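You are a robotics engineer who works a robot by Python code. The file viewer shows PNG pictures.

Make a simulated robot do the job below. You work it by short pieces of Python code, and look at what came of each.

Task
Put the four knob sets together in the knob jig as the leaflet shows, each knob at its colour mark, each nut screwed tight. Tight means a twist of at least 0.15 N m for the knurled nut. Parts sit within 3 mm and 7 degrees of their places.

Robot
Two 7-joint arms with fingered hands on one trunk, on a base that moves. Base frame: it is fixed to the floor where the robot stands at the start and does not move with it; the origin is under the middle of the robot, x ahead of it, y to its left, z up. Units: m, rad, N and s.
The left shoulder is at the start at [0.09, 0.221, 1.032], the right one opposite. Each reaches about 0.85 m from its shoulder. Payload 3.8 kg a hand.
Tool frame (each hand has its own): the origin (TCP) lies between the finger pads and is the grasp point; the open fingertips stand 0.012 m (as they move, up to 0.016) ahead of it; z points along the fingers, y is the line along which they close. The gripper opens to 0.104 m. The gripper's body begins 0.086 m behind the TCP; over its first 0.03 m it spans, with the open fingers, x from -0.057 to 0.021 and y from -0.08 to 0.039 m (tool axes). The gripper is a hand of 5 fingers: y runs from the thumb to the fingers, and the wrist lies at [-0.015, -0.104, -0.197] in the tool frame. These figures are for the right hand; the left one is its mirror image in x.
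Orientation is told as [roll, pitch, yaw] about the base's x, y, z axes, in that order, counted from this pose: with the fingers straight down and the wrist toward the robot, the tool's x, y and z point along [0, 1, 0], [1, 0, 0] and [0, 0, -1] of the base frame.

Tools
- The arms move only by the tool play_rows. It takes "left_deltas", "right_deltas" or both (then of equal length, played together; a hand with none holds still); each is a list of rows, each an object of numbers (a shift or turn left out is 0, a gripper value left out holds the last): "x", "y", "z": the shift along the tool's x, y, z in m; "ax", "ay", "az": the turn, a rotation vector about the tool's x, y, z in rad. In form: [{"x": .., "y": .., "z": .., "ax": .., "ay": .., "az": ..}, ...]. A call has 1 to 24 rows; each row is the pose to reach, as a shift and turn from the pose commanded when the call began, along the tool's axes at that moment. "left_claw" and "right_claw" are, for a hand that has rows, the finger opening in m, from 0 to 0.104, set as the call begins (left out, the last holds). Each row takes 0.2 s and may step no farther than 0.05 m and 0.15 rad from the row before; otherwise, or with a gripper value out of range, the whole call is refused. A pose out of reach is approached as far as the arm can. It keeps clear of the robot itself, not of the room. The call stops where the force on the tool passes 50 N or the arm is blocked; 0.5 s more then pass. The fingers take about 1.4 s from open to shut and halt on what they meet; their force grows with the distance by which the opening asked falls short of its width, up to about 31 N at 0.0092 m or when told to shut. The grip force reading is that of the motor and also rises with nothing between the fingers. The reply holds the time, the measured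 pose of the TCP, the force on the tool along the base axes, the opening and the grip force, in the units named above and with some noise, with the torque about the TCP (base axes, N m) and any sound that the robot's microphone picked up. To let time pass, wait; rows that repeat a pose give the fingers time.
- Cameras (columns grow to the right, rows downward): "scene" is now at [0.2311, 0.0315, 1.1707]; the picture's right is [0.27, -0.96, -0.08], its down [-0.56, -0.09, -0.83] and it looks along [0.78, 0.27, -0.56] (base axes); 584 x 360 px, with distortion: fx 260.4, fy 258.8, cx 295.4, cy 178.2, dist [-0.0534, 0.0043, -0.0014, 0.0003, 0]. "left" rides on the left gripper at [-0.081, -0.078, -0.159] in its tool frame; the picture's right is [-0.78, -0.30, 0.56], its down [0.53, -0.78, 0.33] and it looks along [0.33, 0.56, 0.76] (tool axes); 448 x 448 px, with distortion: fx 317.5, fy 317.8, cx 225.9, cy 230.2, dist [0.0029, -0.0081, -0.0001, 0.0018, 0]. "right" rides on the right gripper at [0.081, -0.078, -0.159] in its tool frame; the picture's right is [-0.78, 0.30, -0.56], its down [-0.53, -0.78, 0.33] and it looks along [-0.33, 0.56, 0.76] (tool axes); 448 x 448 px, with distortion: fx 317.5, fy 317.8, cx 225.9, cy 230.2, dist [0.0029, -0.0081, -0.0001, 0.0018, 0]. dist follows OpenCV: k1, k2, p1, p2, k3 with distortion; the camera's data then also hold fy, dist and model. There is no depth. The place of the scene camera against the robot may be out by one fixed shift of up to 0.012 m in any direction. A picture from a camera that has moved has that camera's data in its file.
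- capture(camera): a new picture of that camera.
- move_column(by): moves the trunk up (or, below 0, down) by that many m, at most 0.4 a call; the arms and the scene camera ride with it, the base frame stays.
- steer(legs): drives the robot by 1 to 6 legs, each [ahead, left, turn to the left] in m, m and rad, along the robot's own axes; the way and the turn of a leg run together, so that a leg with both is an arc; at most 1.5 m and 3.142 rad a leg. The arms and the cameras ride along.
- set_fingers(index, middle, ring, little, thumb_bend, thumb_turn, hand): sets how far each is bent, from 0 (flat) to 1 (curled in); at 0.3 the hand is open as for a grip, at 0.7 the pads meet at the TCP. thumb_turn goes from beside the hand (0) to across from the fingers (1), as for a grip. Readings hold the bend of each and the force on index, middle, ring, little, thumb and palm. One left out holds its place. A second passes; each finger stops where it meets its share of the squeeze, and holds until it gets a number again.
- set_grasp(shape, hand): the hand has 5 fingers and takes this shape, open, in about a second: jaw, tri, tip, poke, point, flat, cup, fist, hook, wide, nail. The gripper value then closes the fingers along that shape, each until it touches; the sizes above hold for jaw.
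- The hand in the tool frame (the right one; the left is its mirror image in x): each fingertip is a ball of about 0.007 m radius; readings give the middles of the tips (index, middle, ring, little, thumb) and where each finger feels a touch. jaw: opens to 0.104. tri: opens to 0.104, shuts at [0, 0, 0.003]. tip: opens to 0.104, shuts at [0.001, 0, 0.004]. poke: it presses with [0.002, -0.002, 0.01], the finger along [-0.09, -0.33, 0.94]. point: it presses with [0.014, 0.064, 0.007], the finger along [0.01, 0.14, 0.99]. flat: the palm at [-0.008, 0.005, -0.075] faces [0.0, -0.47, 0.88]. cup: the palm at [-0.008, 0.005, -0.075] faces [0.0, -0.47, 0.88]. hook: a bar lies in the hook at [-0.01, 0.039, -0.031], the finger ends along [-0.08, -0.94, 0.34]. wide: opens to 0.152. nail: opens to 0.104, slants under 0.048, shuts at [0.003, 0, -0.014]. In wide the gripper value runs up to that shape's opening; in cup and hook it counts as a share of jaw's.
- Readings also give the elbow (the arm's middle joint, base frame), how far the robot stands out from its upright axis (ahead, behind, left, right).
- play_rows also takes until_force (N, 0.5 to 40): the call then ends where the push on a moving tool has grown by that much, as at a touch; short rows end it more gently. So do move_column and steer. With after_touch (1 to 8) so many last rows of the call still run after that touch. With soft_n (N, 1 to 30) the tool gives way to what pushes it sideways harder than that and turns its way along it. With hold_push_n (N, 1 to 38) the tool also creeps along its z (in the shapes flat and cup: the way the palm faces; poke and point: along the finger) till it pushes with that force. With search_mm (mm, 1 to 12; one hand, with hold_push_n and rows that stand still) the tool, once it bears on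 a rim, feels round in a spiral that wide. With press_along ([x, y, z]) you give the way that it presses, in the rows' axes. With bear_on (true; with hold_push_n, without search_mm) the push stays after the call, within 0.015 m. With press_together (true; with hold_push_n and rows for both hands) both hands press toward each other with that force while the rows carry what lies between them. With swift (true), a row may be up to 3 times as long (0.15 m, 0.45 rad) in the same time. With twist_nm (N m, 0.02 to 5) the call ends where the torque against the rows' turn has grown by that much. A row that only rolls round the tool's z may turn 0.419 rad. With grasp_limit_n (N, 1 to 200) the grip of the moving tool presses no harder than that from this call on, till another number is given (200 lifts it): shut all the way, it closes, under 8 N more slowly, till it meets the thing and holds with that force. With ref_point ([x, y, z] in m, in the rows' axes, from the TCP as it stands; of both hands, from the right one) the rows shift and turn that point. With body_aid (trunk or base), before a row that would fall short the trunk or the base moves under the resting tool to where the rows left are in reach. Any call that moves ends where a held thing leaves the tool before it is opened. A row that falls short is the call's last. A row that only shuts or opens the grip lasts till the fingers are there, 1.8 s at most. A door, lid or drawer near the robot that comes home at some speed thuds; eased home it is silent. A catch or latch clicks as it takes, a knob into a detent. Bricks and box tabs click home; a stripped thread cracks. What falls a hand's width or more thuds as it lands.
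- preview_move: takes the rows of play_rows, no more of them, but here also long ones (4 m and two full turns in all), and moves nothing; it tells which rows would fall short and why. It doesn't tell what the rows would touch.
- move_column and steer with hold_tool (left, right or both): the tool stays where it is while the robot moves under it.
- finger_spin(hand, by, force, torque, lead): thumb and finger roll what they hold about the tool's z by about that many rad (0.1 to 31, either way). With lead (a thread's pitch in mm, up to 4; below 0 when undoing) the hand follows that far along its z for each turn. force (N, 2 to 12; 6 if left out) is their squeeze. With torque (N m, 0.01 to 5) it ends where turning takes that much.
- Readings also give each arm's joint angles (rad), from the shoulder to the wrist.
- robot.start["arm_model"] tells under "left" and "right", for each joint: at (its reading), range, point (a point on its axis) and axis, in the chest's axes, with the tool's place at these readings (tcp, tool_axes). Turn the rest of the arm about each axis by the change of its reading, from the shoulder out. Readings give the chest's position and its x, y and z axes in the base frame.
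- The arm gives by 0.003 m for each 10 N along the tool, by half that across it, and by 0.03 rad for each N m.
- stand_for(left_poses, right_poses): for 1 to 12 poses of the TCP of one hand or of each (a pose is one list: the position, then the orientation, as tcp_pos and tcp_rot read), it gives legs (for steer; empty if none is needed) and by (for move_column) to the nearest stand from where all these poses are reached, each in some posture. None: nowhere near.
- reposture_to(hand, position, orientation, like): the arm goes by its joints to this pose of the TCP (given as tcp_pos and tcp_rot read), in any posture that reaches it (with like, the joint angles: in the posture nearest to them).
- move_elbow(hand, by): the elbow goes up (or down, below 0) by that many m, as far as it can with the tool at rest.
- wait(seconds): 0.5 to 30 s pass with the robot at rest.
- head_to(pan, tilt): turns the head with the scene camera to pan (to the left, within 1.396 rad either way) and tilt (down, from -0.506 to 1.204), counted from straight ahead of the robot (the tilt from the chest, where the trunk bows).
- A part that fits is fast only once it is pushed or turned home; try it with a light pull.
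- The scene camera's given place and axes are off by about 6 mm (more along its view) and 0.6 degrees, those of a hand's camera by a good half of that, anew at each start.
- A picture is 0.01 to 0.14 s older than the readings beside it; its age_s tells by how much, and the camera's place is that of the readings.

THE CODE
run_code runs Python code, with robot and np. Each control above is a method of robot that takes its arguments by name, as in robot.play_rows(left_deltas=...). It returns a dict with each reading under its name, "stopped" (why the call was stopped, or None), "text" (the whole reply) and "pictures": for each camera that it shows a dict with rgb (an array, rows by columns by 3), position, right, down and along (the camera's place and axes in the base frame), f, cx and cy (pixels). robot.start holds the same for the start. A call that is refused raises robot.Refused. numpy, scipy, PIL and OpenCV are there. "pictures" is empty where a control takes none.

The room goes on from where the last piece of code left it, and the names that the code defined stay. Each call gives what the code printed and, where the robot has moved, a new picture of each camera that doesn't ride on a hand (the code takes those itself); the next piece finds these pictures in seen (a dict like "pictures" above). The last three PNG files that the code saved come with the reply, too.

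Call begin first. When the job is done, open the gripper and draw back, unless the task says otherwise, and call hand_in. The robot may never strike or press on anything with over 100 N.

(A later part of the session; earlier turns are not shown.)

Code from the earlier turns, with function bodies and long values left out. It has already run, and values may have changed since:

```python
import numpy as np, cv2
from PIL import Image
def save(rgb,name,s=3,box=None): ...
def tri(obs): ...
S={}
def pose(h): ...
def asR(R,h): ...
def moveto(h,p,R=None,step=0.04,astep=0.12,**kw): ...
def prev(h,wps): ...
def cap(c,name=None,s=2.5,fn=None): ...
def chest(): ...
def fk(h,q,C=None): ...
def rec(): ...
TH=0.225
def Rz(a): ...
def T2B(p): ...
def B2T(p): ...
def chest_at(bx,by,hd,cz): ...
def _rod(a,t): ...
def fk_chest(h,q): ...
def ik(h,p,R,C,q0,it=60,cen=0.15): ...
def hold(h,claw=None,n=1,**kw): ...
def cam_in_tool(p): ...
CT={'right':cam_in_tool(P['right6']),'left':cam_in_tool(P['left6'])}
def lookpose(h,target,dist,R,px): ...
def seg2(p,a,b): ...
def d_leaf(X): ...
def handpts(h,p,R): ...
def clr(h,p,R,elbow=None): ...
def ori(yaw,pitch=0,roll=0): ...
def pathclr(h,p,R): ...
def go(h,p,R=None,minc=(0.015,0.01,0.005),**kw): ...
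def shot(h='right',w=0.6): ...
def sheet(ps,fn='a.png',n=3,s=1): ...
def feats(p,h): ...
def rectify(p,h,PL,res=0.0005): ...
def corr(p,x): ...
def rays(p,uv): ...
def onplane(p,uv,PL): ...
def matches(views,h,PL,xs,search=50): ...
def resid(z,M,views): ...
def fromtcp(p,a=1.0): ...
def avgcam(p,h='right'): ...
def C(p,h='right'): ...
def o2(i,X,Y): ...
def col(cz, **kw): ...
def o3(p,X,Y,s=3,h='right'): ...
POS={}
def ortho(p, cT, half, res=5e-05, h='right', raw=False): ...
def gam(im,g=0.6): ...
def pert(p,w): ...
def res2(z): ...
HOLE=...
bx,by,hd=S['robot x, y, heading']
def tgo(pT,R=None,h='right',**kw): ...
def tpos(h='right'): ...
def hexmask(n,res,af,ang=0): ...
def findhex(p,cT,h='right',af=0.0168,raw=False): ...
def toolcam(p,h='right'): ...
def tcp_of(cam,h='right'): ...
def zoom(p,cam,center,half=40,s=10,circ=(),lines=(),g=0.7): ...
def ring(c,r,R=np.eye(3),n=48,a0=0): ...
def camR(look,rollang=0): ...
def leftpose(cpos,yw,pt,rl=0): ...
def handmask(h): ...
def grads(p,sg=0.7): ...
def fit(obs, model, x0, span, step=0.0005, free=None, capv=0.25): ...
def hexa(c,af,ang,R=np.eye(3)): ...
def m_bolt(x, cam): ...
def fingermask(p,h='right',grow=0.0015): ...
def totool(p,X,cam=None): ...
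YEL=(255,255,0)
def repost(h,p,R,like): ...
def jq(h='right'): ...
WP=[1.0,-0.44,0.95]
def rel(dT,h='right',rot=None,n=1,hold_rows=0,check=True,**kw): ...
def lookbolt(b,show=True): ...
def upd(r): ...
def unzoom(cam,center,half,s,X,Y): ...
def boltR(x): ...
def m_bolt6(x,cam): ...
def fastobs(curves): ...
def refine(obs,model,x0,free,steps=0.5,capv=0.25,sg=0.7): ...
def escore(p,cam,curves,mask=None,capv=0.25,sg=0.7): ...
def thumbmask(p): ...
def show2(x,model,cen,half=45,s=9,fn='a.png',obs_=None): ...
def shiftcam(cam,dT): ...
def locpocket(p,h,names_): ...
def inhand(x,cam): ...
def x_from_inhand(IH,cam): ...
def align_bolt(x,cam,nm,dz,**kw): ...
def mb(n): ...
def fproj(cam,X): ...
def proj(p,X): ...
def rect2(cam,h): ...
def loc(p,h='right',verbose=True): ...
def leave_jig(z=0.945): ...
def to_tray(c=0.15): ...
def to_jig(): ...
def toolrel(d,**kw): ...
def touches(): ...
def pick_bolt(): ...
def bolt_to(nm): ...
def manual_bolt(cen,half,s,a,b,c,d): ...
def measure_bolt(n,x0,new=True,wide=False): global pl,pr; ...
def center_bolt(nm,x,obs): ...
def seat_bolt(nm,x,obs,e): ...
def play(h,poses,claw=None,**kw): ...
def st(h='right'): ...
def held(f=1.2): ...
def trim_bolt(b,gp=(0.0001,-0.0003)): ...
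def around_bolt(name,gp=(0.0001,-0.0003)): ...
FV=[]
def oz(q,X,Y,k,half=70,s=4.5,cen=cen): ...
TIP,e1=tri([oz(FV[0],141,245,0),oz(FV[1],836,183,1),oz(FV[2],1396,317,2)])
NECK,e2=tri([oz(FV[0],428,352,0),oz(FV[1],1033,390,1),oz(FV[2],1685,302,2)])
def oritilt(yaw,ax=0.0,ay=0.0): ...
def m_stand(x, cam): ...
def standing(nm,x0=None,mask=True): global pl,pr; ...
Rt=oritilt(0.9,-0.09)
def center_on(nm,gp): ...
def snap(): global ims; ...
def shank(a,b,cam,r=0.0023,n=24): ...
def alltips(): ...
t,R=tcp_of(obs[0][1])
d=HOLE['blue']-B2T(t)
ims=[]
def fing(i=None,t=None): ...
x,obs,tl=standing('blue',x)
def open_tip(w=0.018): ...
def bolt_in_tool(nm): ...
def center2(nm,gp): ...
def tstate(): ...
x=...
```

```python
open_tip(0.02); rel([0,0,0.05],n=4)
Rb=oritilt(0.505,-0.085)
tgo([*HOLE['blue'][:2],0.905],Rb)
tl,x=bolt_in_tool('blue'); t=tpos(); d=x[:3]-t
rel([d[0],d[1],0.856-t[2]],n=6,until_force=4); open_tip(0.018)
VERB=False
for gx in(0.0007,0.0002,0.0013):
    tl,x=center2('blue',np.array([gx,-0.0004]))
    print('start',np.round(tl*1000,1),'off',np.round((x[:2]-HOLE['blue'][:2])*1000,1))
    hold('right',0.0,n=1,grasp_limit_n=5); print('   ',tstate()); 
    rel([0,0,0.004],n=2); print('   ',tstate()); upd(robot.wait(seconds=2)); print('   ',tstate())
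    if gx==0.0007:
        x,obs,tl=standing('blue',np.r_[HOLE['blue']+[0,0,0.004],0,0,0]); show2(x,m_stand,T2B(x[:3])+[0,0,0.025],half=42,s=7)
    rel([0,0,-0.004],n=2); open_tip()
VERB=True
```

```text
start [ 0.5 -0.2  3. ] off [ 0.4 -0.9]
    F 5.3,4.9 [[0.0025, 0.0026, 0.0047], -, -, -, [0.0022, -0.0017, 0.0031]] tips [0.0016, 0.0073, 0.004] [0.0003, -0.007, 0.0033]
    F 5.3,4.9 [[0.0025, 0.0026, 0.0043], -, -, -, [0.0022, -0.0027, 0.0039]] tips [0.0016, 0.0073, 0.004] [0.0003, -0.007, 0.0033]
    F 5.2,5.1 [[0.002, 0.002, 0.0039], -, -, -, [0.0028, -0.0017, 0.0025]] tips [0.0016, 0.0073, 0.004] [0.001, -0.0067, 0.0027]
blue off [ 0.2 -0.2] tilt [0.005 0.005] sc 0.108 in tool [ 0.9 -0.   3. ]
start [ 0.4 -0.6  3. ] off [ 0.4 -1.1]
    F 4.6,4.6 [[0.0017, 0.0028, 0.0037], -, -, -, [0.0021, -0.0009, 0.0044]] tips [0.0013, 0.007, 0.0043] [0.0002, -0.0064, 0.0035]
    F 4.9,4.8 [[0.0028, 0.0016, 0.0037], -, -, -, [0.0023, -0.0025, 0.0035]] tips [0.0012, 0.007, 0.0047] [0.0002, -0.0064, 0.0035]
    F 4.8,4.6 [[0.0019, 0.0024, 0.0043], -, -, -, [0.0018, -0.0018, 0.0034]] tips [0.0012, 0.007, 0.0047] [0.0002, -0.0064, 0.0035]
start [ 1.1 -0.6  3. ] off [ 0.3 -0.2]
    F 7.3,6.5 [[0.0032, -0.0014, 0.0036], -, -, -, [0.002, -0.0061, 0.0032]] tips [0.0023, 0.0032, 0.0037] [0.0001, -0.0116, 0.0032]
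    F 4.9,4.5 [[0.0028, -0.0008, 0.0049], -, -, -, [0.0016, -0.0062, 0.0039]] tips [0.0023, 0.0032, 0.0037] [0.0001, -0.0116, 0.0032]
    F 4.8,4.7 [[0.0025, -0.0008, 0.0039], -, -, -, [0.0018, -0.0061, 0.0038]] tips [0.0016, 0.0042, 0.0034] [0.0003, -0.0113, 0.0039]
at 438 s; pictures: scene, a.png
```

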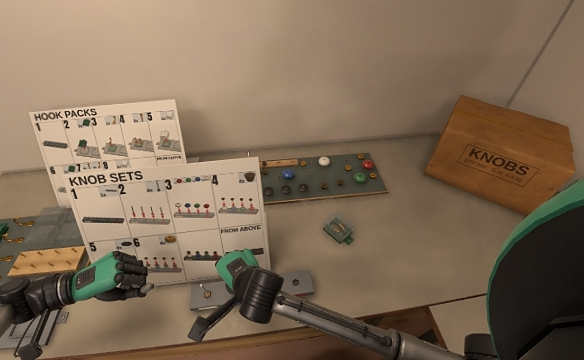

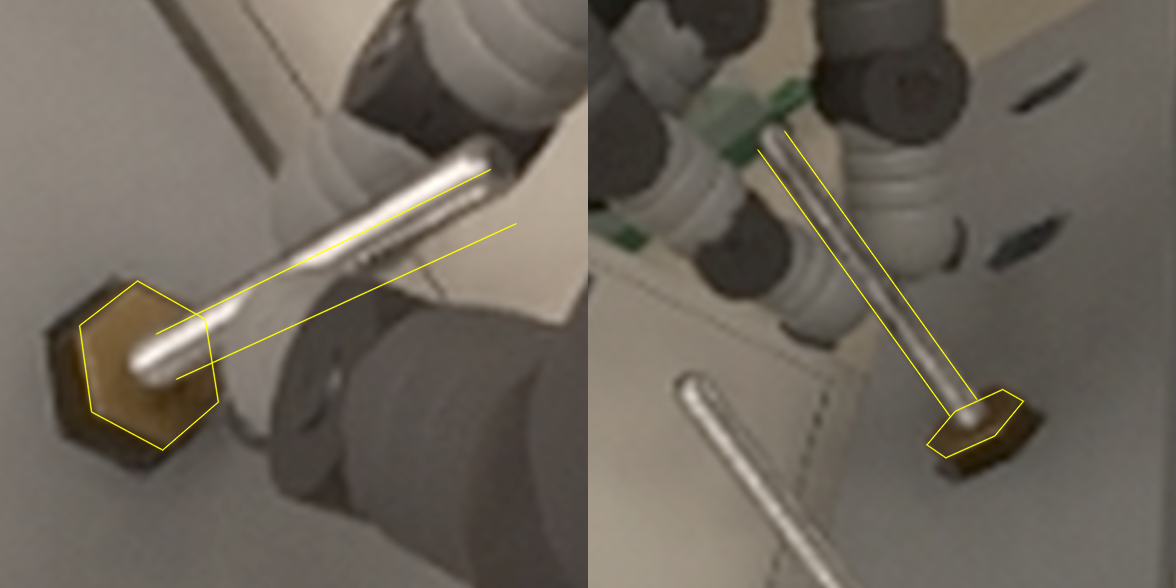

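```python
open_tip(0.022); x,obs,tl=standing('blue')
leave_jig(); to_tray(); open_tip(0.018)
b=POS['b1']
def m_head(x,cam):
    return m_bolt6(np.r_[x[:3],0,0,-0.0002],cam)
def m_head(x,cam,H=0.005):
    c=T2B(x[:3]); V=ring([0,0,0],0.014/np.sqrt(3),n=6,a0=TH-0.02)+c; out=[]
    vis=[((V[i]+V[i+1])/2-c)@(cam['position']-V[i])>0 for i in range(6)]
    for i in range(6):
        out.append(np.linspace(V[i],V[i+1],8))
    return out
def lookbolt(b):
    p=shot(); cam=C(p); mk=thumbmask(p)
    x,sc=fit([(p,cam,mk)],m_bolt,[b[0],b[1],0.8213],0.0025); xh,sh=refine([(p,cam,mk)],m_head,x,[0,1],steps=0.3)
    t,R=tcp_of(cam); o=[]
    for y in(x,xh):
        c=T2B(y); c[2]=t[2]-0.003; o.append(R.T@(c-t))
    print('bolt',x,round(sc,3),'tool',np.round(o[0]*1000,1),'head only',np.round(o[1]*1000,1),'z',round(t[2],4))
    return p,cam,x,(o[0]+o[1])/2
tgo([1.10,-0.30,0.94],Rb); tgo([b[0],b[1],0.905],Rb); print(clr('right',*pose('right'),S['right_elbow'])); jq()
p,cam,x,tl=lookbolt(b); gp=np.array([0.0008,-0.0004])
d=B2T(pose('right')[1]@np.r_[tl[:2]-gp,0])
rel([d[0],d[1],0.855-tpos()[2]],n=6,until_force=4)
def trim(b,gp):
    for i in range(7):
        p,cam,x,tl=lookbolt(b); e=tl[:2]-gp
        if abs(e[0])<0.0003 and abs(e[1])<0.0007: return p,cam,x
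        toolrel([e[0]*0.8,e[1]*0.8,0])
    raise Exception('not centred')
p,cam,x=trim(b,gp)
Image.fromarray(zoom(p,cam,T2B([x[0],x[1],0.85]),half=45,s=11,lines=[(L,YEL) for L in m_bolt(x,cam)+[ring(T2B(x)+[0,0,0.0562],0.0015)]])).save('a.png')
```

```text
blue off [ 0.6 -0.4] tilt [0.014 0.009] sc 0.133 in tool [-0.1 -0.2  3. ]
(0.042, np.float64(0.042), np.float64(0.089))
  q [1.435, 0.412, -0.684, 1.077, 0.759, -1.246, 0.154] elbow [ 0.8021 -0.4539  0.9836]
bolt [ 1.1622 -0.2086  0.8213] 0.163 tool [-1.1  0.3  3. ] head only [-1.1  0.4  3. ] z 0.9061
bolt [ 1.1613 -0.2098  0.8213] 0.144 tool [ 1.1 -2.1  2.8] head only [ 1.9 -1.8  2.9] z 0.8548
bolt [ 1.1613 -0.2086  0.8213] 0.151 tool [ 0.8 -0.   3. ] head only [1.5 0.3 3. ] z 0.8545
bolt [ 1.1575 -0.2079  0.8213] 0.148 tool [ 3.3 -4.3  2.6] head only [ 3.3 -4.4  2.6] z 0.8553
bolt [ 1.1618 -0.2103  0.8213] 0.144 tool [-2.1  2.3  3.2] head only [-1.4  2.6  3.2] z 0.8545
bolt [ 1.1612 -0.209   0.8213] 0.15 tool [0.3 0.3 3. ] head only [0.8 0.6 3.1] z 0.8547
bolt [ 1.1612 -0.2091  0.8213] 0.151 tool [ 0.3 -0.1  3. ] head only [1.  0.3 3. ] z 0.8552
at 462 s; pictures: scene, a.png
```

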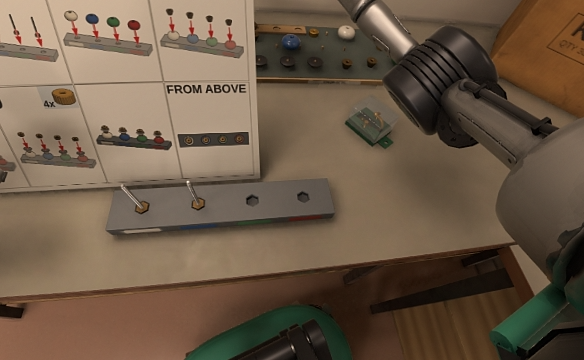

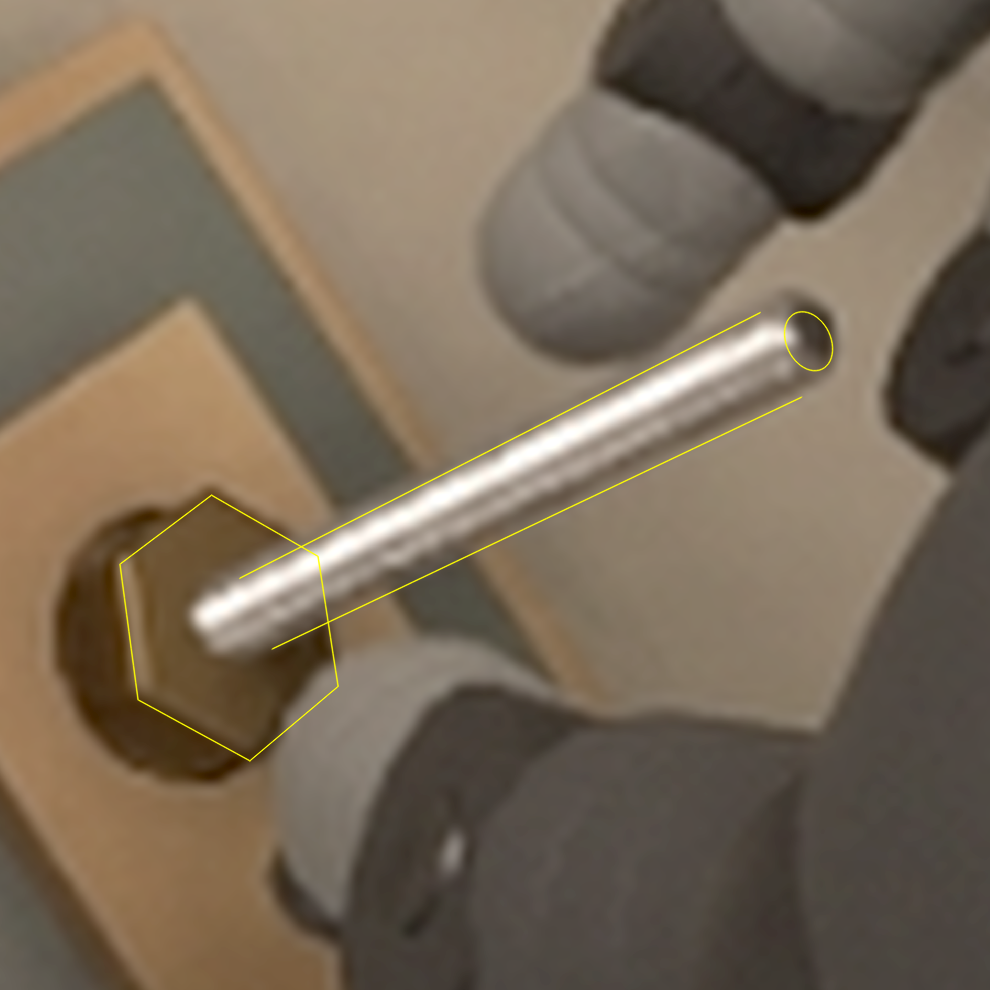

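```python
hold('right',0.0,n=1,grasp_limit_n=5); print(tstate()); held()
rel([0,0,0.012],n=3); print(tstate()); held()
rel([0,0,0.08],n=8); held(); print(tstate())
tgo([1.08,-0.34,0.945],Rb,step=0.025)
tgo(WP,ori(0.9),step=0.03); held(); col(0.42,hold_tool='both'); print(tstate()); held()
tgo([0.76,-0.38,0.95],ori(0.9),step=0.03); jq()
Rg=oritilt(0.53,-0.085)
tgo([*HOLE['green'][:2],0.945],Rg,step=0.03); tgo([*HOLE['green'][:2],0.886],Rg,step=0.02); held(); print(tstate())
IHb=(np.array([0.001,-0.003,0.0335]),Rb.T@Rz(TH-0.02))
x,obs=measure_bolt('green',lambda cam:x_from_inhand(IHb,cam),wide=True); print(inhand(x,obs[0][1]))
show2(x,mb('green'),T2B(x[:3])+[0,0,0.015],half=45,s=8)
```

```text
F 4.6,4.3 [[0.0036, 0.0014, 0.0034], -, -, -, [0.0025, -0.0034, 0.0038]] tips [0.0024, 0.0057, 0.0051] [0.0003, -0.0098, 0.0028]
F 5.2,5.1 [[0.0014, 0.0013, 0.0042], -, -, -, [0.0021, -0.0028, 0.0043]] tips [0.0011, 0.0059, 0.0051] [0.0003, -0.0098, 0.0028]
F 5.1,5.0 [[0.0014, 0.0011, 0.0041], -, -, -, [0.0022, -0.0028, 0.0029]] tips [0.0007, 0.0064, 0.004] [0.0003, -0.0098, 0.0028]
F 5.3,5.0 [[0.0022, 0.0007, 0.0042], -, -, -, [0.0024, -0.0029, 0.0023]] tips [0.0007, 0.0064, 0.004] [0.0, -0.0081, 0.003]
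  q [-0.44, 1.325, -0.18, 2.264, 0.799, -0.632, 0.265] elbow [ 0.5336 -0.7267  1.2642]
F 5.0,5.1 [[0.0015, 0.0015, 0.0042], -, -, -, [0.0018, -0.0027, 0.0041]] tips [0.0007, 0.0064, 0.004] [0.0006, -0.0074, 0.0032]
loc right 59 pts [ 0.2 -0.3 -0.1] [ 0.1 -0.  -0.3] res 0.02
loc left 41 pts [-0.6  0.3 -0.3] [ 0.9 -0.4 -1.1] res 0.04
head bottom - pocket mm [-2.   0.7 23.2] tilt,spin [-0.017  0.008  0.002] spins [ 0.009 -0.    -0.001] [0.127 0.127 0.127]
(array([ 0.0024, -0.0042,  0.0316]), array([[-0.506 ,  0.8625,  0.0081],
       [ 0.8585,  0.5027,  0.1014],
       [ 0.0834,  0.0583, -0.9948]]))
at 480 s; pictures: scene, a.png
```

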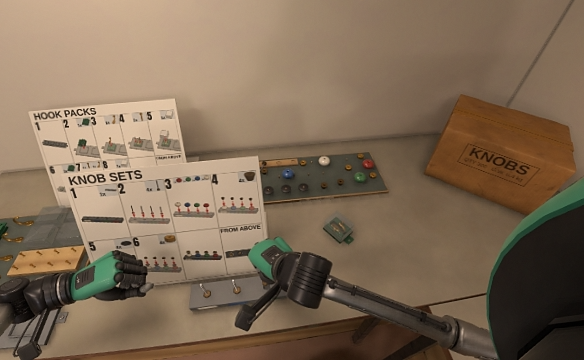

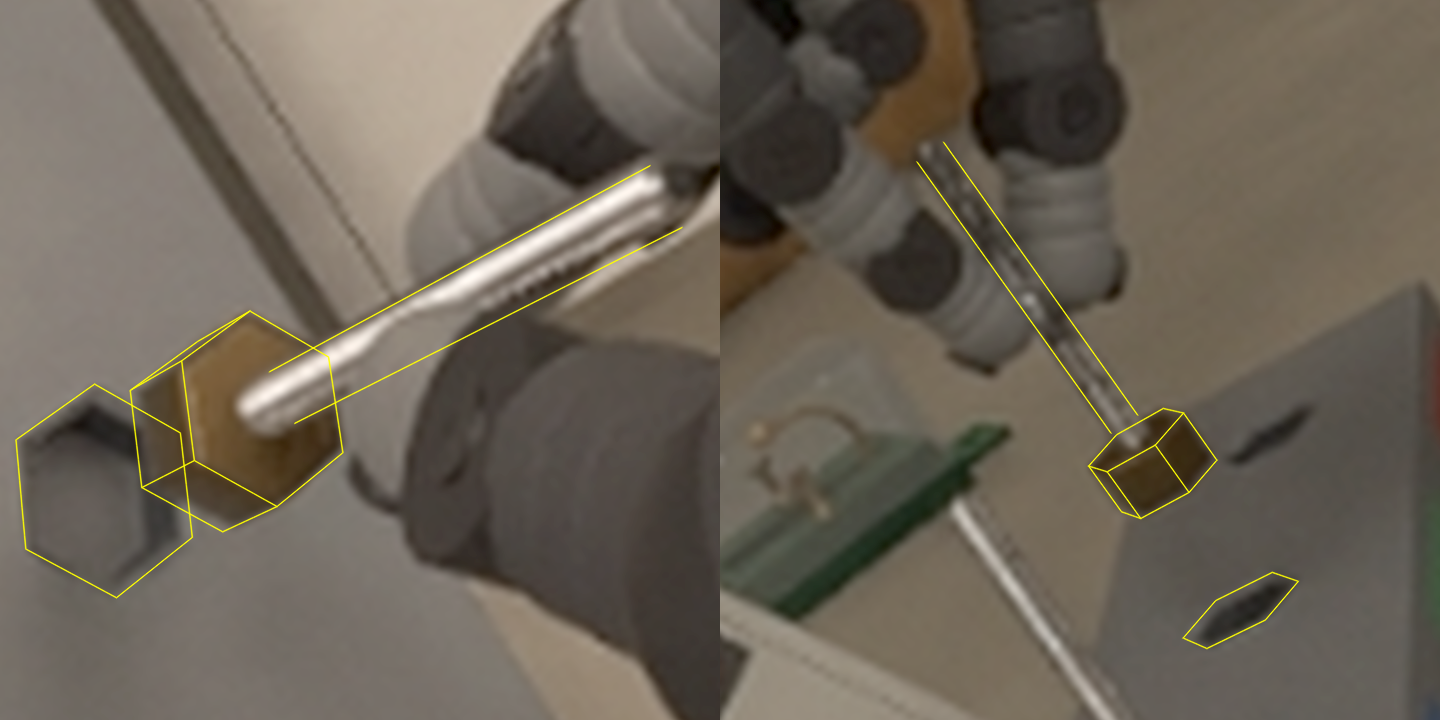

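```python
x,obs,e=center_bolt('green',x,obs)
if np.abs(e[:2]).max()<0.0009:
    obs=seat_bolt('green',x,obs,e)
    show2(np.r_[HOLE['green']+[0,0,0.0015],0,0,0],m_stand,T2B(HOLE['green'])+[0,0,0.02],half=42,s=7,fn='b.png')
```

```text
loc right 56 pts [-0.4  0.1  0.2] [-0.4 -0.2  0.5] res 0.03
loc left 41 pts [-0.6  0.3 -0.3] [ 0.9 -0.7 -0.8] res 0.04
head bottom - pocket mm [-0.5  0.1  7.4] tilt,spin [-0.001  0.009 -0.001] spins [-0.051  0.024  0.078] [0.124 0.123 0.124]
loc right 56 pts [ 0.  -0.5  0.2] [-0.4 -0.1  0.2] res 0.03
loc left 41 pts [-0.6  0.3 -0.3] [ 0.9 -0.4 -1.1] res 0.04
head bottom - pocket mm [0.7 0.9 4.1] tilt,spin [ 0.008 -0.001 -0.008] spins [-0.026 -0.02   0.024] [0.124 0.124 0.124]
loc right 55 pts [-0.4  0.4 -0.3] [-0.1  0.3  0.5] res 0.02
loc left 41 pts [-0.6  0.3 -0.3] [ 0.9 -0.4 -1.1] res 0.04
head bottom - pocket mm [-0.2  0.6  3.9] tilt,spin [ 0.006 -0.002 -0.033] spins [-0.053 -0.053  0.032] [0.123 0.123 0.123]
right T [ 0.7292 -0.2372  0.8551] rpy [ 0.004 -0.103  0.541] F [-0.2  0.9 -1.1] M [-0.01, 0.0, -0.01] w 0.0 ff [5.1, 0.0, 0.0, 0.1, 4.9, 0.1]
   right_touch: [[0.0024, 0.0018, 0.0043], -, -, -, [0.0022, -0.0027, 0.0034]] [0.0007, 0.0064, 0.004] [0.0002, -0.008, 0.0031]
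loc right 45 pts [ 0.3 -0.3  0.2] [-1.3 -0.3  0.3] res 0.03
loc left 42 pts [-0.6  0.3 -0.3] [ 0.9 -0.4 -1.2] res 0.04
at 487 s; pictures: scene, b.png
```

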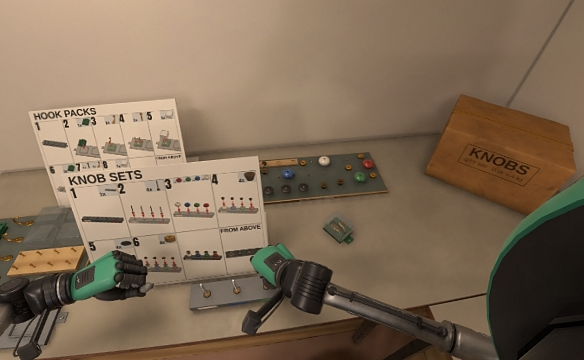

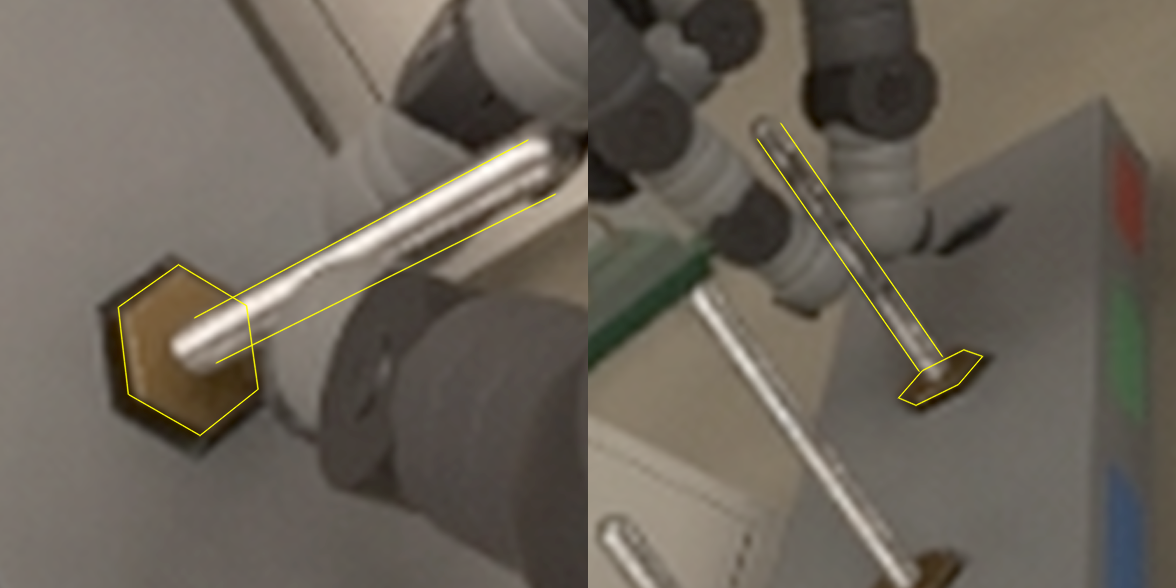

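```python
open_tip(0.022); x,obs,tl=standing('green')
leave_jig(); to_tray()
a=B2T(TIP-NECK); a/=np.linalg.norm(a); rv=np.cross([0,0,1],a); rv*=np.arccos(a[2])/np.linalg.norm(rv)
tgo([1.10,-0.30,0.93],ori(1.0)); open_tip(0.028); tgo([1.152,-0.255,0.885],ori(1.058)); print(clr('right',*pose('right'),S['right_elbow']))
FV.append(shot())
obs=[(q,C(q),fingermask(q)) for q in FV]
res=[refine(obs,m_bolt6,np.r_[B2T(NECK),rv[:2]/30,sp/100],[0,1,2,3,4,5]) for sp in np.arange(0,1.04,0.2)]
for y,sc in res: print(y[:3],y[3:]*[30,30,100],round(sc,4))
xb=max(res,key=lambda r:r[1])[0]; Rl=Rz(-TH)@boltR(xb); print(Rl)
V=ring([0,0,0],1,n=6)[:6]@Rl.T; print(V)
sheet([zoom(p,c,T2B(xb[:3]),half=32,s=7,lines=[(L,YEL) for L in m_bolt6(xb,c)]) for p,c,m in obs],n=4)
```

```text
green off [ 0.3 -0.5] tilt [0.011 0.018] sc 0.134 in tool [ 1.5 -0.9  2.9]
(0.088, np.float64(0.042), np.float64(0.071))
[ 1.1538 -0.2546  0.8224] [-0.8421 -1.4808  0.1666] 0.1158
[ 1.1531 -0.2547  0.8237] [-0.8243 -1.4708  0.288 ] 0.1193
[ 1.153  -0.2549  0.8238] [-0.8388 -1.4734  0.3508] 0.1204
[ 1.1533 -0.255   0.8235] [-0.8367 -1.468   0.5001] 0.1161
[ 1.1527 -0.2555  0.8236] [-0.8301 -1.4303  0.6162] 0.1158
[ 1.1529 -0.255   0.8241] [-0.8592 -1.4812  1.3921] 0.12
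[[ 0.3078  0.4021 -0.8623]
 [ 0.7031  0.5145  0.4909]
 [ 0.6411 -0.7573 -0.1244]]
[[ 0.3078  0.7031  0.6411]
 [ 0.5022  0.7971 -0.3353]
 [ 0.1944  0.0941 -0.9764]
 [-0.3078 -0.7031 -0.6411]
 [-0.5022 -0.7971  0.3353]
 [-0.1944 -0.0941  0.9764]]
at 503 s; pictures: scene, a.png
```

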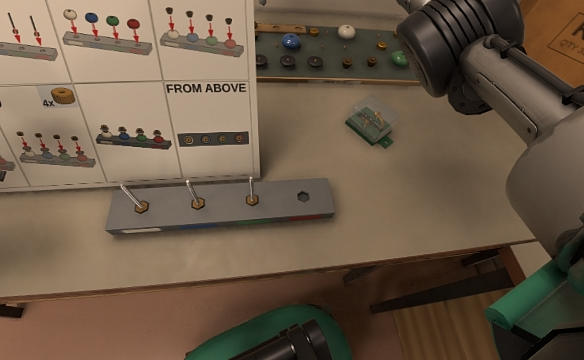

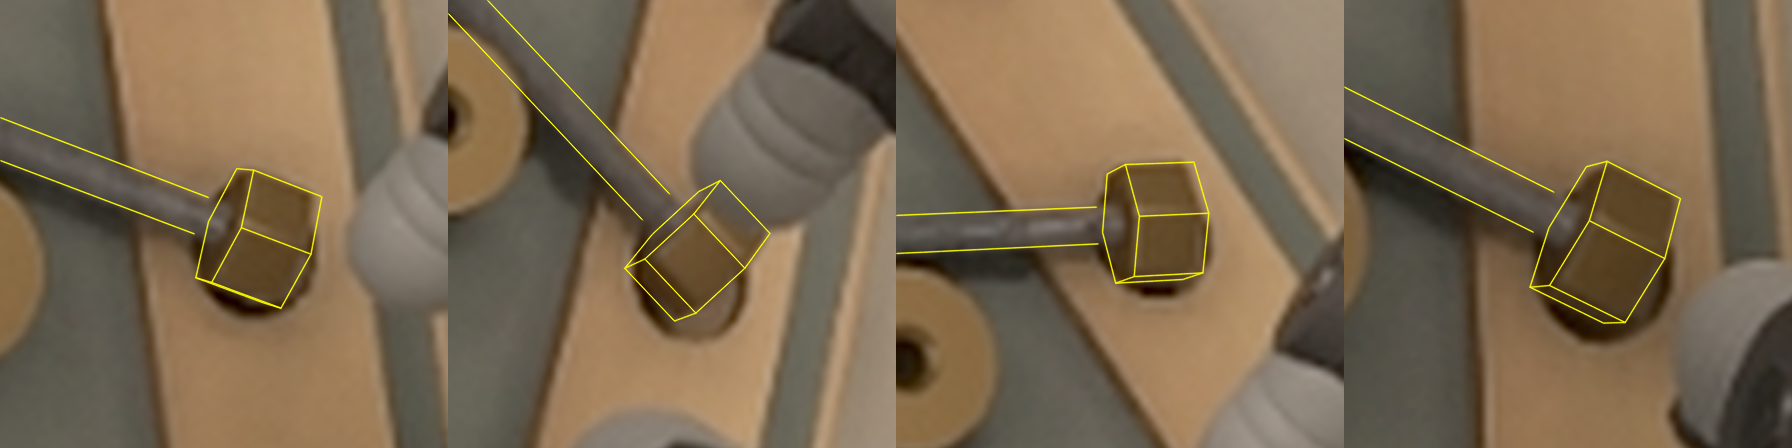

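```python
a=Rl[:,2]; hc=xb[:3]-a*0.0045; Rh=oritilt(1.053,-0.09); gp3=np.array([0.0005,-0.0005,0.0028])
open_tip(0.024)
go('right',T2B(hc+[0,0,0.02])-Rh@gp3,Rh)
def look_lying(x0):
    p=shot(); cam=C(p); x,sc=refine([(p,cam,fingermask(p,grow=0.0005))],m_bolt6,x0,[0,1]); c=T2B(x[:3]-B2T(boltR(x)[:,2])*0.0045); tl=totool(p,c)
    print('fit',x[:3],round(sc,3),'head centre in tool',np.round(tl*1000,1)); return p,cam,x,tl
p,cam,x,tl=look_lying(xb)
toolrel(tl-gp3,n=8,until_force=2.5); st()
p,cam,x,tl=look_lying(xb); print(tstate())
Image.fromarray(zoom(p,cam,T2B(hc),half=50,s=8,lines=[(L,YEL) for L in m_bolt6(x,cam)])).save('a.png')
```

```text
fit [ 1.1524 -0.2558  0.8238] 0.112 head centre in tool [ 2.1 -3.8 22.8]
  > stopped in row 8 (right hand): the force on the tool changed by as much as was asked; the commanded pose now lies on the row's line, as far along as the tool got
right T [ 1.1579 -0.2576  0.8317] rpy [ 0.    -0.088  1.056] F [ 0.4 -0.4  0.5] M [-0.01, 0.01, 0.02] w 0.0222 ff [0.0, 0.0, 0.0, 0.0, 0.7, 0.0]
fit [ 1.153  -0.2557  0.8238] 0.092 head centre in tool [ 1.1 -1.7  6.5]
F 0.0,1.0 [-, -, -, -, [0.0035, -0.0231, 0.0109]] tips [0.0002, 0.0184, 0.0035] [0.0009, -0.0193, 0.0025]
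at 508 s; pictures: scene, a.png
```

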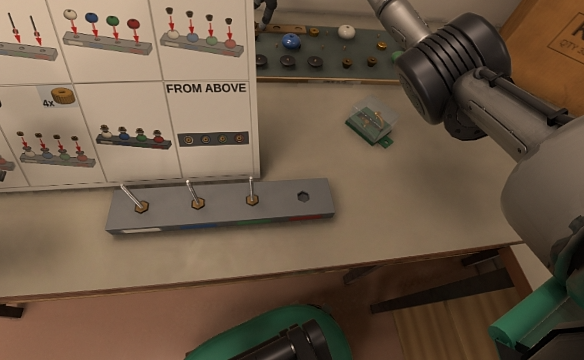

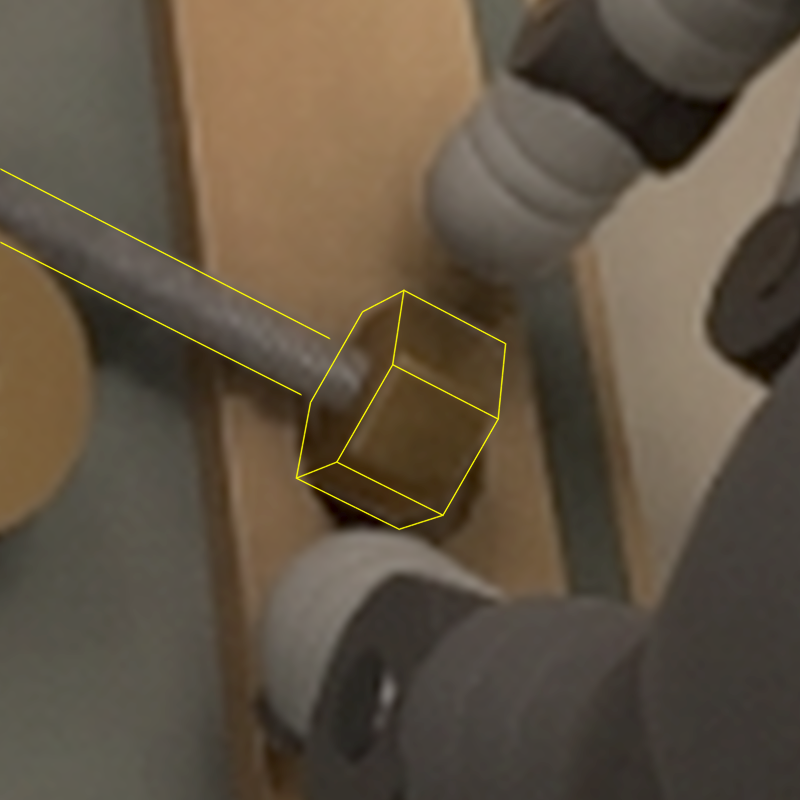

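```python
rel([0,0,0.003]); go('right',pose('right')[0],oritilt(1.053,0.0),minc=(0.015,0.01,0.0)); open_tip(0.020)
p,cam,x,tl=look_lying(xb)
toolrel(tl-gp3,n=6,until_force=1.5); st(); print(tstate())
p,cam,x,tl=look_lying(xb); print(tstate(),S['right_mean force'])
Image.fromarray(zoom(p,cam,T2B(hc),half=50,s=8,lines=[(L,YEL) for L in m_bolt6(x,cam)])).save('a.png')
```

```text
fit [ 1.1531 -0.2544  0.8238] 0.097 head centre in tool [-0.1 -0.8 10. ]
  > stopped in row 6 (right hand): the force on the tool changed by as much as was asked; the commanded pose now lies on the row's line, as far along as the tool got
right T [ 1.1586 -0.2572  0.8289] rpy [ 0.    -0.007  1.056] F [-0.2  0.   0.7] M [-0.02, 0.0, -0.04] w 0.0193 ff [1.0, 0.0, 0.0, 0.0, 0.2, 0.0]
F 1.0,0.2 [[0.0026, 0.019, 0.012], -, -, -, -] tips [0.0001, 0.0175, 0.0048] [0.0006, -0.0182, 0.0039]
fit [ 1.1533 -0.2555  0.8238] 0.101 head centre in tool [ 0.9 -1.   4.3]
F 0.7,0.5 [[0.0031, 0.019, 0.0112], -, -, -, [0.0037, -0.0208, 0.0122]] tips [0.0001, 0.0175, 0.0048] [0.0006, -0.0182, 0.0039] [0.07, -0.01, 0.88]
at 513 s; pictures: scene, a.png
```

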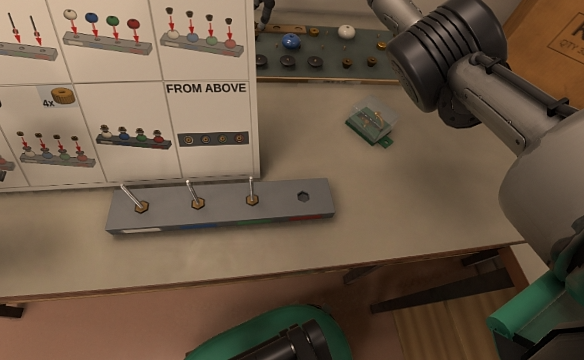

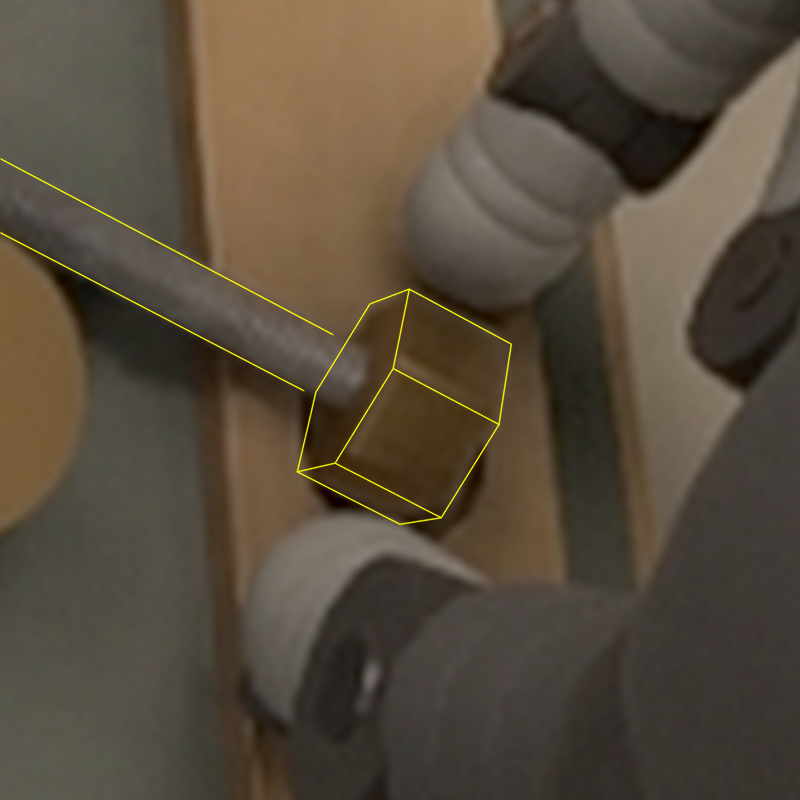

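```python
hold('right',0.0,n=1,grasp_limit_n=7.5); hold('right',n=2); print(tstate(),S['right_width']); held()
rel([0,0,0.008],n=4); print(tstate()); held()
rel([0,0,0.03],n=5); print(tstate()); held()
p=shot(); save(gam(p['rgb'],0.8),'a.png',2)
```

```text
F 6.5,7.1 [[0.0012, 0.0073, 0.0046], -, -, -, [0.0004, -0.0071, 0.0035]] tips [0.0012, 0.0112, 0.0041] [-0.0003, -0.0137, 0.002] 0.0113
F 6.6,6.7 [[0.0012, 0.0075, 0.0037], -, -, -, [0.0002, -0.0069, 0.003]] tips [0.0012, 0.0112, 0.0041] [-0.0003, -0.0137, 0.002]
F 6.8,7.0 [[0.0006, 0.0067, 0.0037], -, -, -, [-0.0001, -0.0068, 0.0029]] tips [0.0012, 0.0112, 0.0041] [-0.0003, -0.0137, 0.002]
at 518 s; pictures: scene, a.png
```

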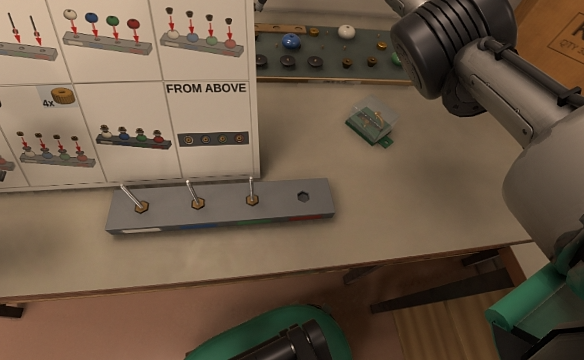

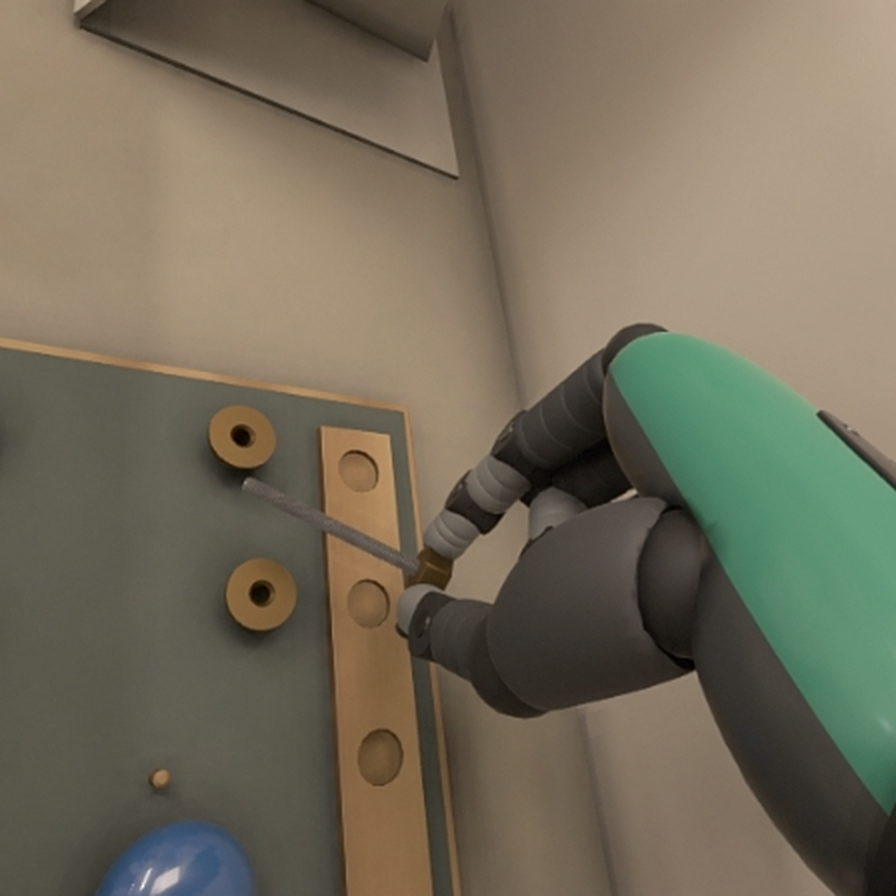

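```python
rel([0,0,0.04],n=3)
tgo([1.06,-0.45,0.91],ori(1.2),step=0.03); held()
col(0.20,hold_tool='both'); held()
LAY=np.array([0.9856+0.019+0.0045,-0.615]); Ry=ori(1.55)
tgo([*LAY,0.88],Ry,step=0.03); jq(); tgo([*LAY,0.84],Ry,step=0.01); held()
p=shot(); cam=C(p)
edge=T2B([0.985,-0.6483,0.8114])+np.outer(np.linspace(0,0.09,5),T2B([0.019,1,0]))
Image.fromarray(zoom(p,cam,T2B([1.0,-0.615,0.815]),half=90,s=5,lines=[(edge,YEL)])).save('a.png')
```

```text
q [1.011, 1.061, -0.323, 0.862, 1.588, -1.799, -1.587] elbow [ 0.7029 -0.6392  1.0374]
at 527 s; pictures: scene, a.png
```

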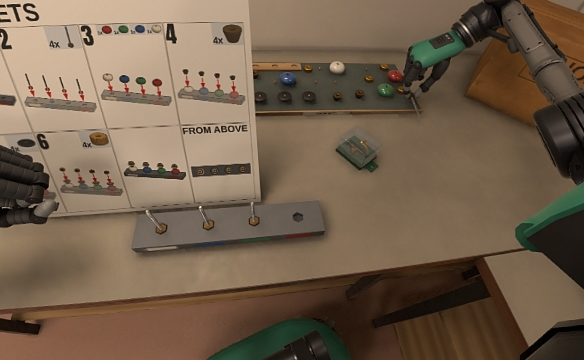

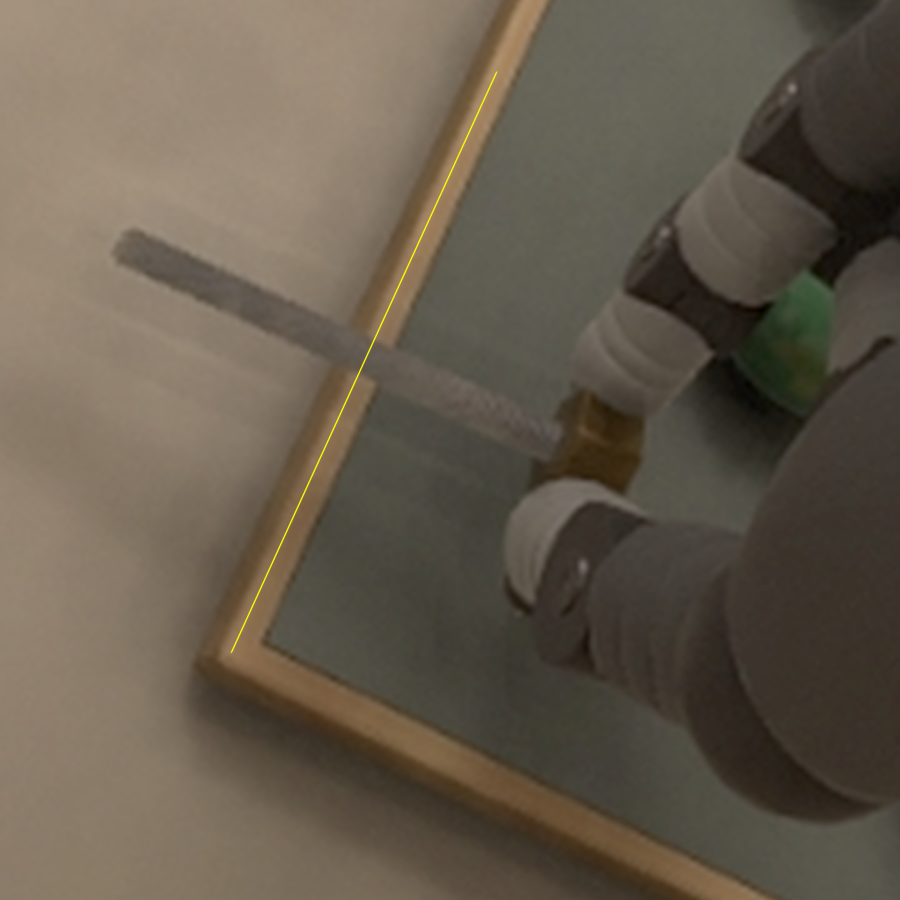

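```python
rel([0,0,-0.020],n=14,until_force=1.5); st(); print(tstate())
open_tip(0.024); rel([0,0,0.035],n=4)
GV=[shot()]
for pT,o in(([0.99,-0.61,0.875],oritilt(1.55,0,-0.4)),([0.99,-0.62,0.875],ori(0.8))):
    print(Rz(-TH)@o[:,2]); tgo(pT,o); GV.append(shot())
cen=T2B([0.985,-0.615,0.815])
sheet([zoom(q,C(q),cen,half=70,s=4.5) for q in GV],n=3)
```

```text
> stopped in row 12 (right hand): the force on the tool changed by as much as was asked; the commanded pose now lies on the row's line, as far along as the tool got
right T [ 1.0082 -0.6158  0.8274] rpy [0.001 0.006 1.548] F [ 0.1 -0.   0.3] M [0.02, -0.01, -0.02] w 0.0119 ff [7.0, 0.0, 0.1, 0.1, 7.0, 0.1]
F 7.0,7.0 [[0.0009, 0.007, 0.0036], -, -, -, [-0.0006, -0.0071, 0.003]] tips [0.0018, 0.0123, 0.0034] [0.0001, -0.012, 0.0021]
[ 0.3893 -0.0081 -0.9211]
[ 0.  0. -1.]
at 538 s; pictures: scene, a.png
```

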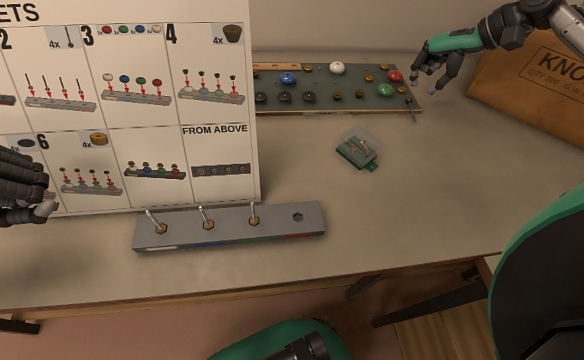

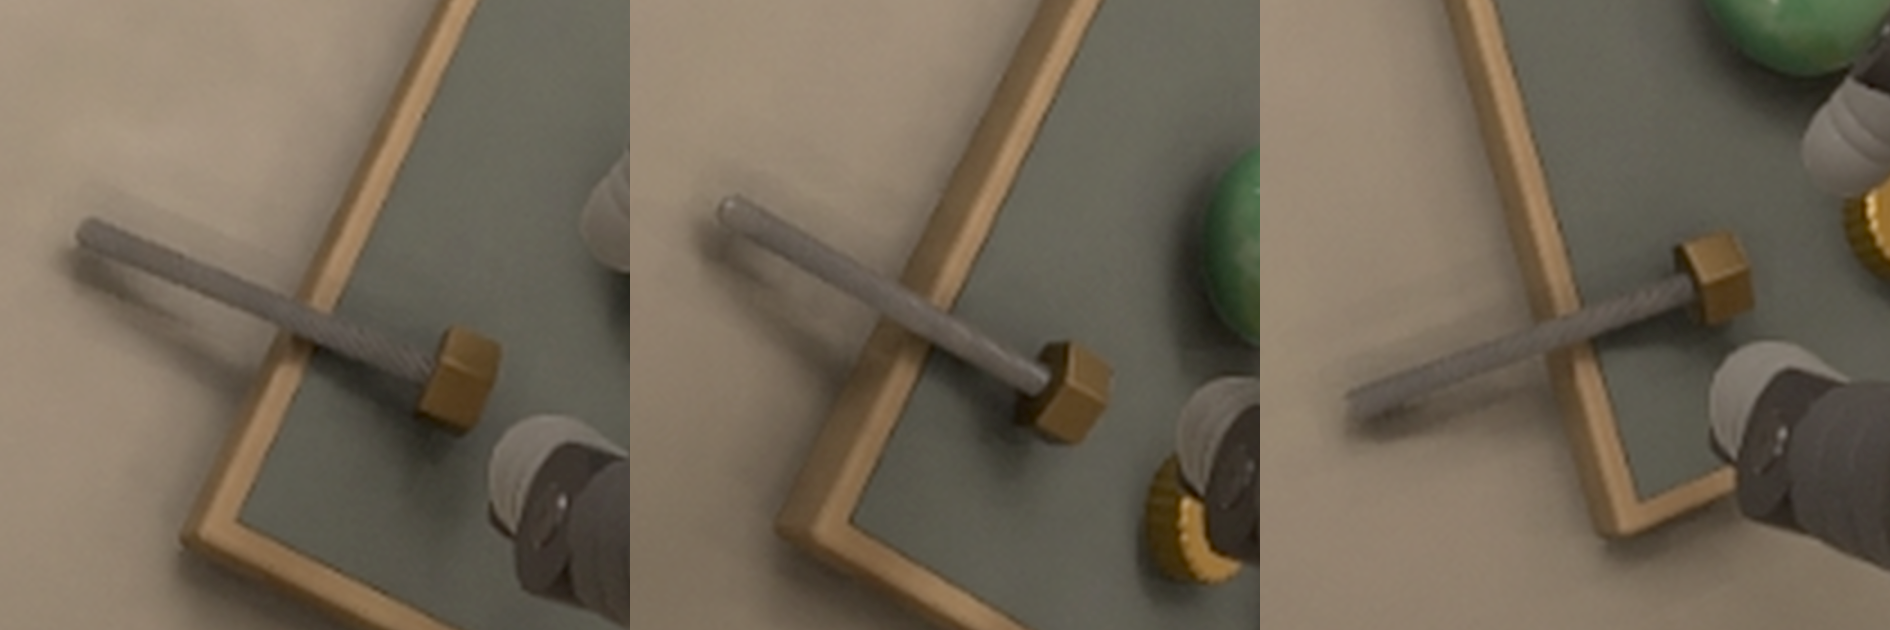

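```python
def oz(q,X,Y,k,half=70,s=4.5): return (C(q),*unzoom(C(q),cen,half,s,X-k*630,Y))
TIP,e1=tri([oz(GV[0],80,231,0),oz(GV[1],727,208,1),oz(GV[2],1349,407,2)]); NECK,e2=tri([oz(GV[0],432,375,0),oz(GV[1],1043,385,1),oz(GV[2],1693,287,2)])
print(B2T(TIP),e1,B2T(NECK),e2,np.linalg.norm(TIP-NECK))
print('tray bottom corner',[(B2T(X),e) for X,e in[tri([oz(GV[0],181,544,0),oz(GV[1],777,533,1),oz(GV[2],1604,537,2)])]])
a=B2T(TIP-NECK); a/=np.linalg.norm(a); rv=np.cross([0,0,1],a); rv*=np.arccos(a[2])/np.linalg.norm(rv)
obs=[(q,C(q),fingermask(q)) for q in GV]
res=[refine(obs,m_bolt6,np.r_[B2T(NECK),rv[:2]/30,sp/100],[0,1,2,3,4,5]) for sp in np.arange(0,1.04,0.26)]
for y,sc in res: print(y[:3],y[3:]*[30,30,100],round(sc,4))
xb=max(res,key=lambda r:r[1])[0]; Rl=Rz(-TH)@boltR(xb); a=Rl[:,2]; print(Rl)
sheet([zoom(p,c,cen,half=60,s=5,lines=[(L,YEL) for L in m_bolt6(xb,c)]) for p,c,m in obs],n=3)
G=xb[:3]+a*0.030; yaw=np.arctan2(-a[0],a[1]); print('G',G,'yaw',yaw)
Rp=oritilt(yaw,0,-0.82); tp=T2B(G)-Rp@np.array([0.0007,-0.0005,0.0035])
print(prev('right',[(tp+[0,0,0.04],Rp),(tp,Rp)])); q,e,mg,pts=ik('right',tp,Rp,chest(),S['right_joint angles']); print(q,e,mg,B2T(pts[3]),B2T(pts[5]),B2T(tp+Rp@CT['right'][0]),clr('right',tp,Rp,pts[3]))
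Rf=oritilt(0.5,0,0.92); tf=T2B(HOLE['red']+[0,0,0.03])
q2,e,mg,pts=ik('right',tf,Rf,chest_at(bx,by,hd,1.354),q); print(q2,e,mg,B2T(pts[3]),B2T(pts[5]),clr('right',tf,Rf,pts[3]))
```

```text
[ 0.9501 -0.6173  0.806 ] [0.0001, 0.0002, 0.0001] [ 1.0041 -0.6168  0.8203] [0.0002, 0.0001, 0.0001] 0.0558366137159294
tray bottom corner [(array([ 0.9845, -0.6501,  0.8018]), [0.0002, 0.0002, 0.0002])]
[ 1.0036 -0.6163  0.8197] [ 0.0239 -1.8254 -0.0749] 0.114
[ 1.0036 -0.6163  0.8196] [ 0.0246 -1.8247 -0.0752] 0.114
[ 1.0036 -0.6163  0.8196] [ 0.0237 -1.8248  0.9713] 0.114
[ 1.0036 -0.6163  0.8196] [ 0.0241 -1.8251  0.9721] 0.114
[[-0.1554  0.1984 -0.9677]
 [ 0.8166  0.5771 -0.0128]
 [ 0.5559 -0.7922 -0.2517]]
G [ 0.9746 -0.6167  0.8121] yaw 1.5839854387527113
every row is in reach
right fingertips at the last pose, as now bent (base frame): [[1.084, -0.365, 0.812], [1.059, -0.394, 0.853], [1.064, -0.396, 0.871], [1.067, -0.397, 0.883], [1.092, -0.402, 0.813]]
[-0.1512  0.722   0.6966  1.6443  1.6072 -1.2101 -2.0963] 1.5024302830261807e-16 0.7970379165771782 [ 0.5217 -0.6521  0.9133] [ 0.8399 -0.7224  0.9606] [ 0.8074 -0.6961  0.8633] (0.315, np.float64(0.271), np.float64(0.001))
[-0.353   0.3039  0.0845  1.5996  1.4876 -1.0021 -0.4823] 3.6027196713479485e-16 0.7053552680355598 [ 0.4166 -0.562   1.0834] [ 0.7152 -0.5012  0.9585] (0.056, np.float64(0.443), np.float64(0.036))
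at 538 s; pictures: scene, a.png
```

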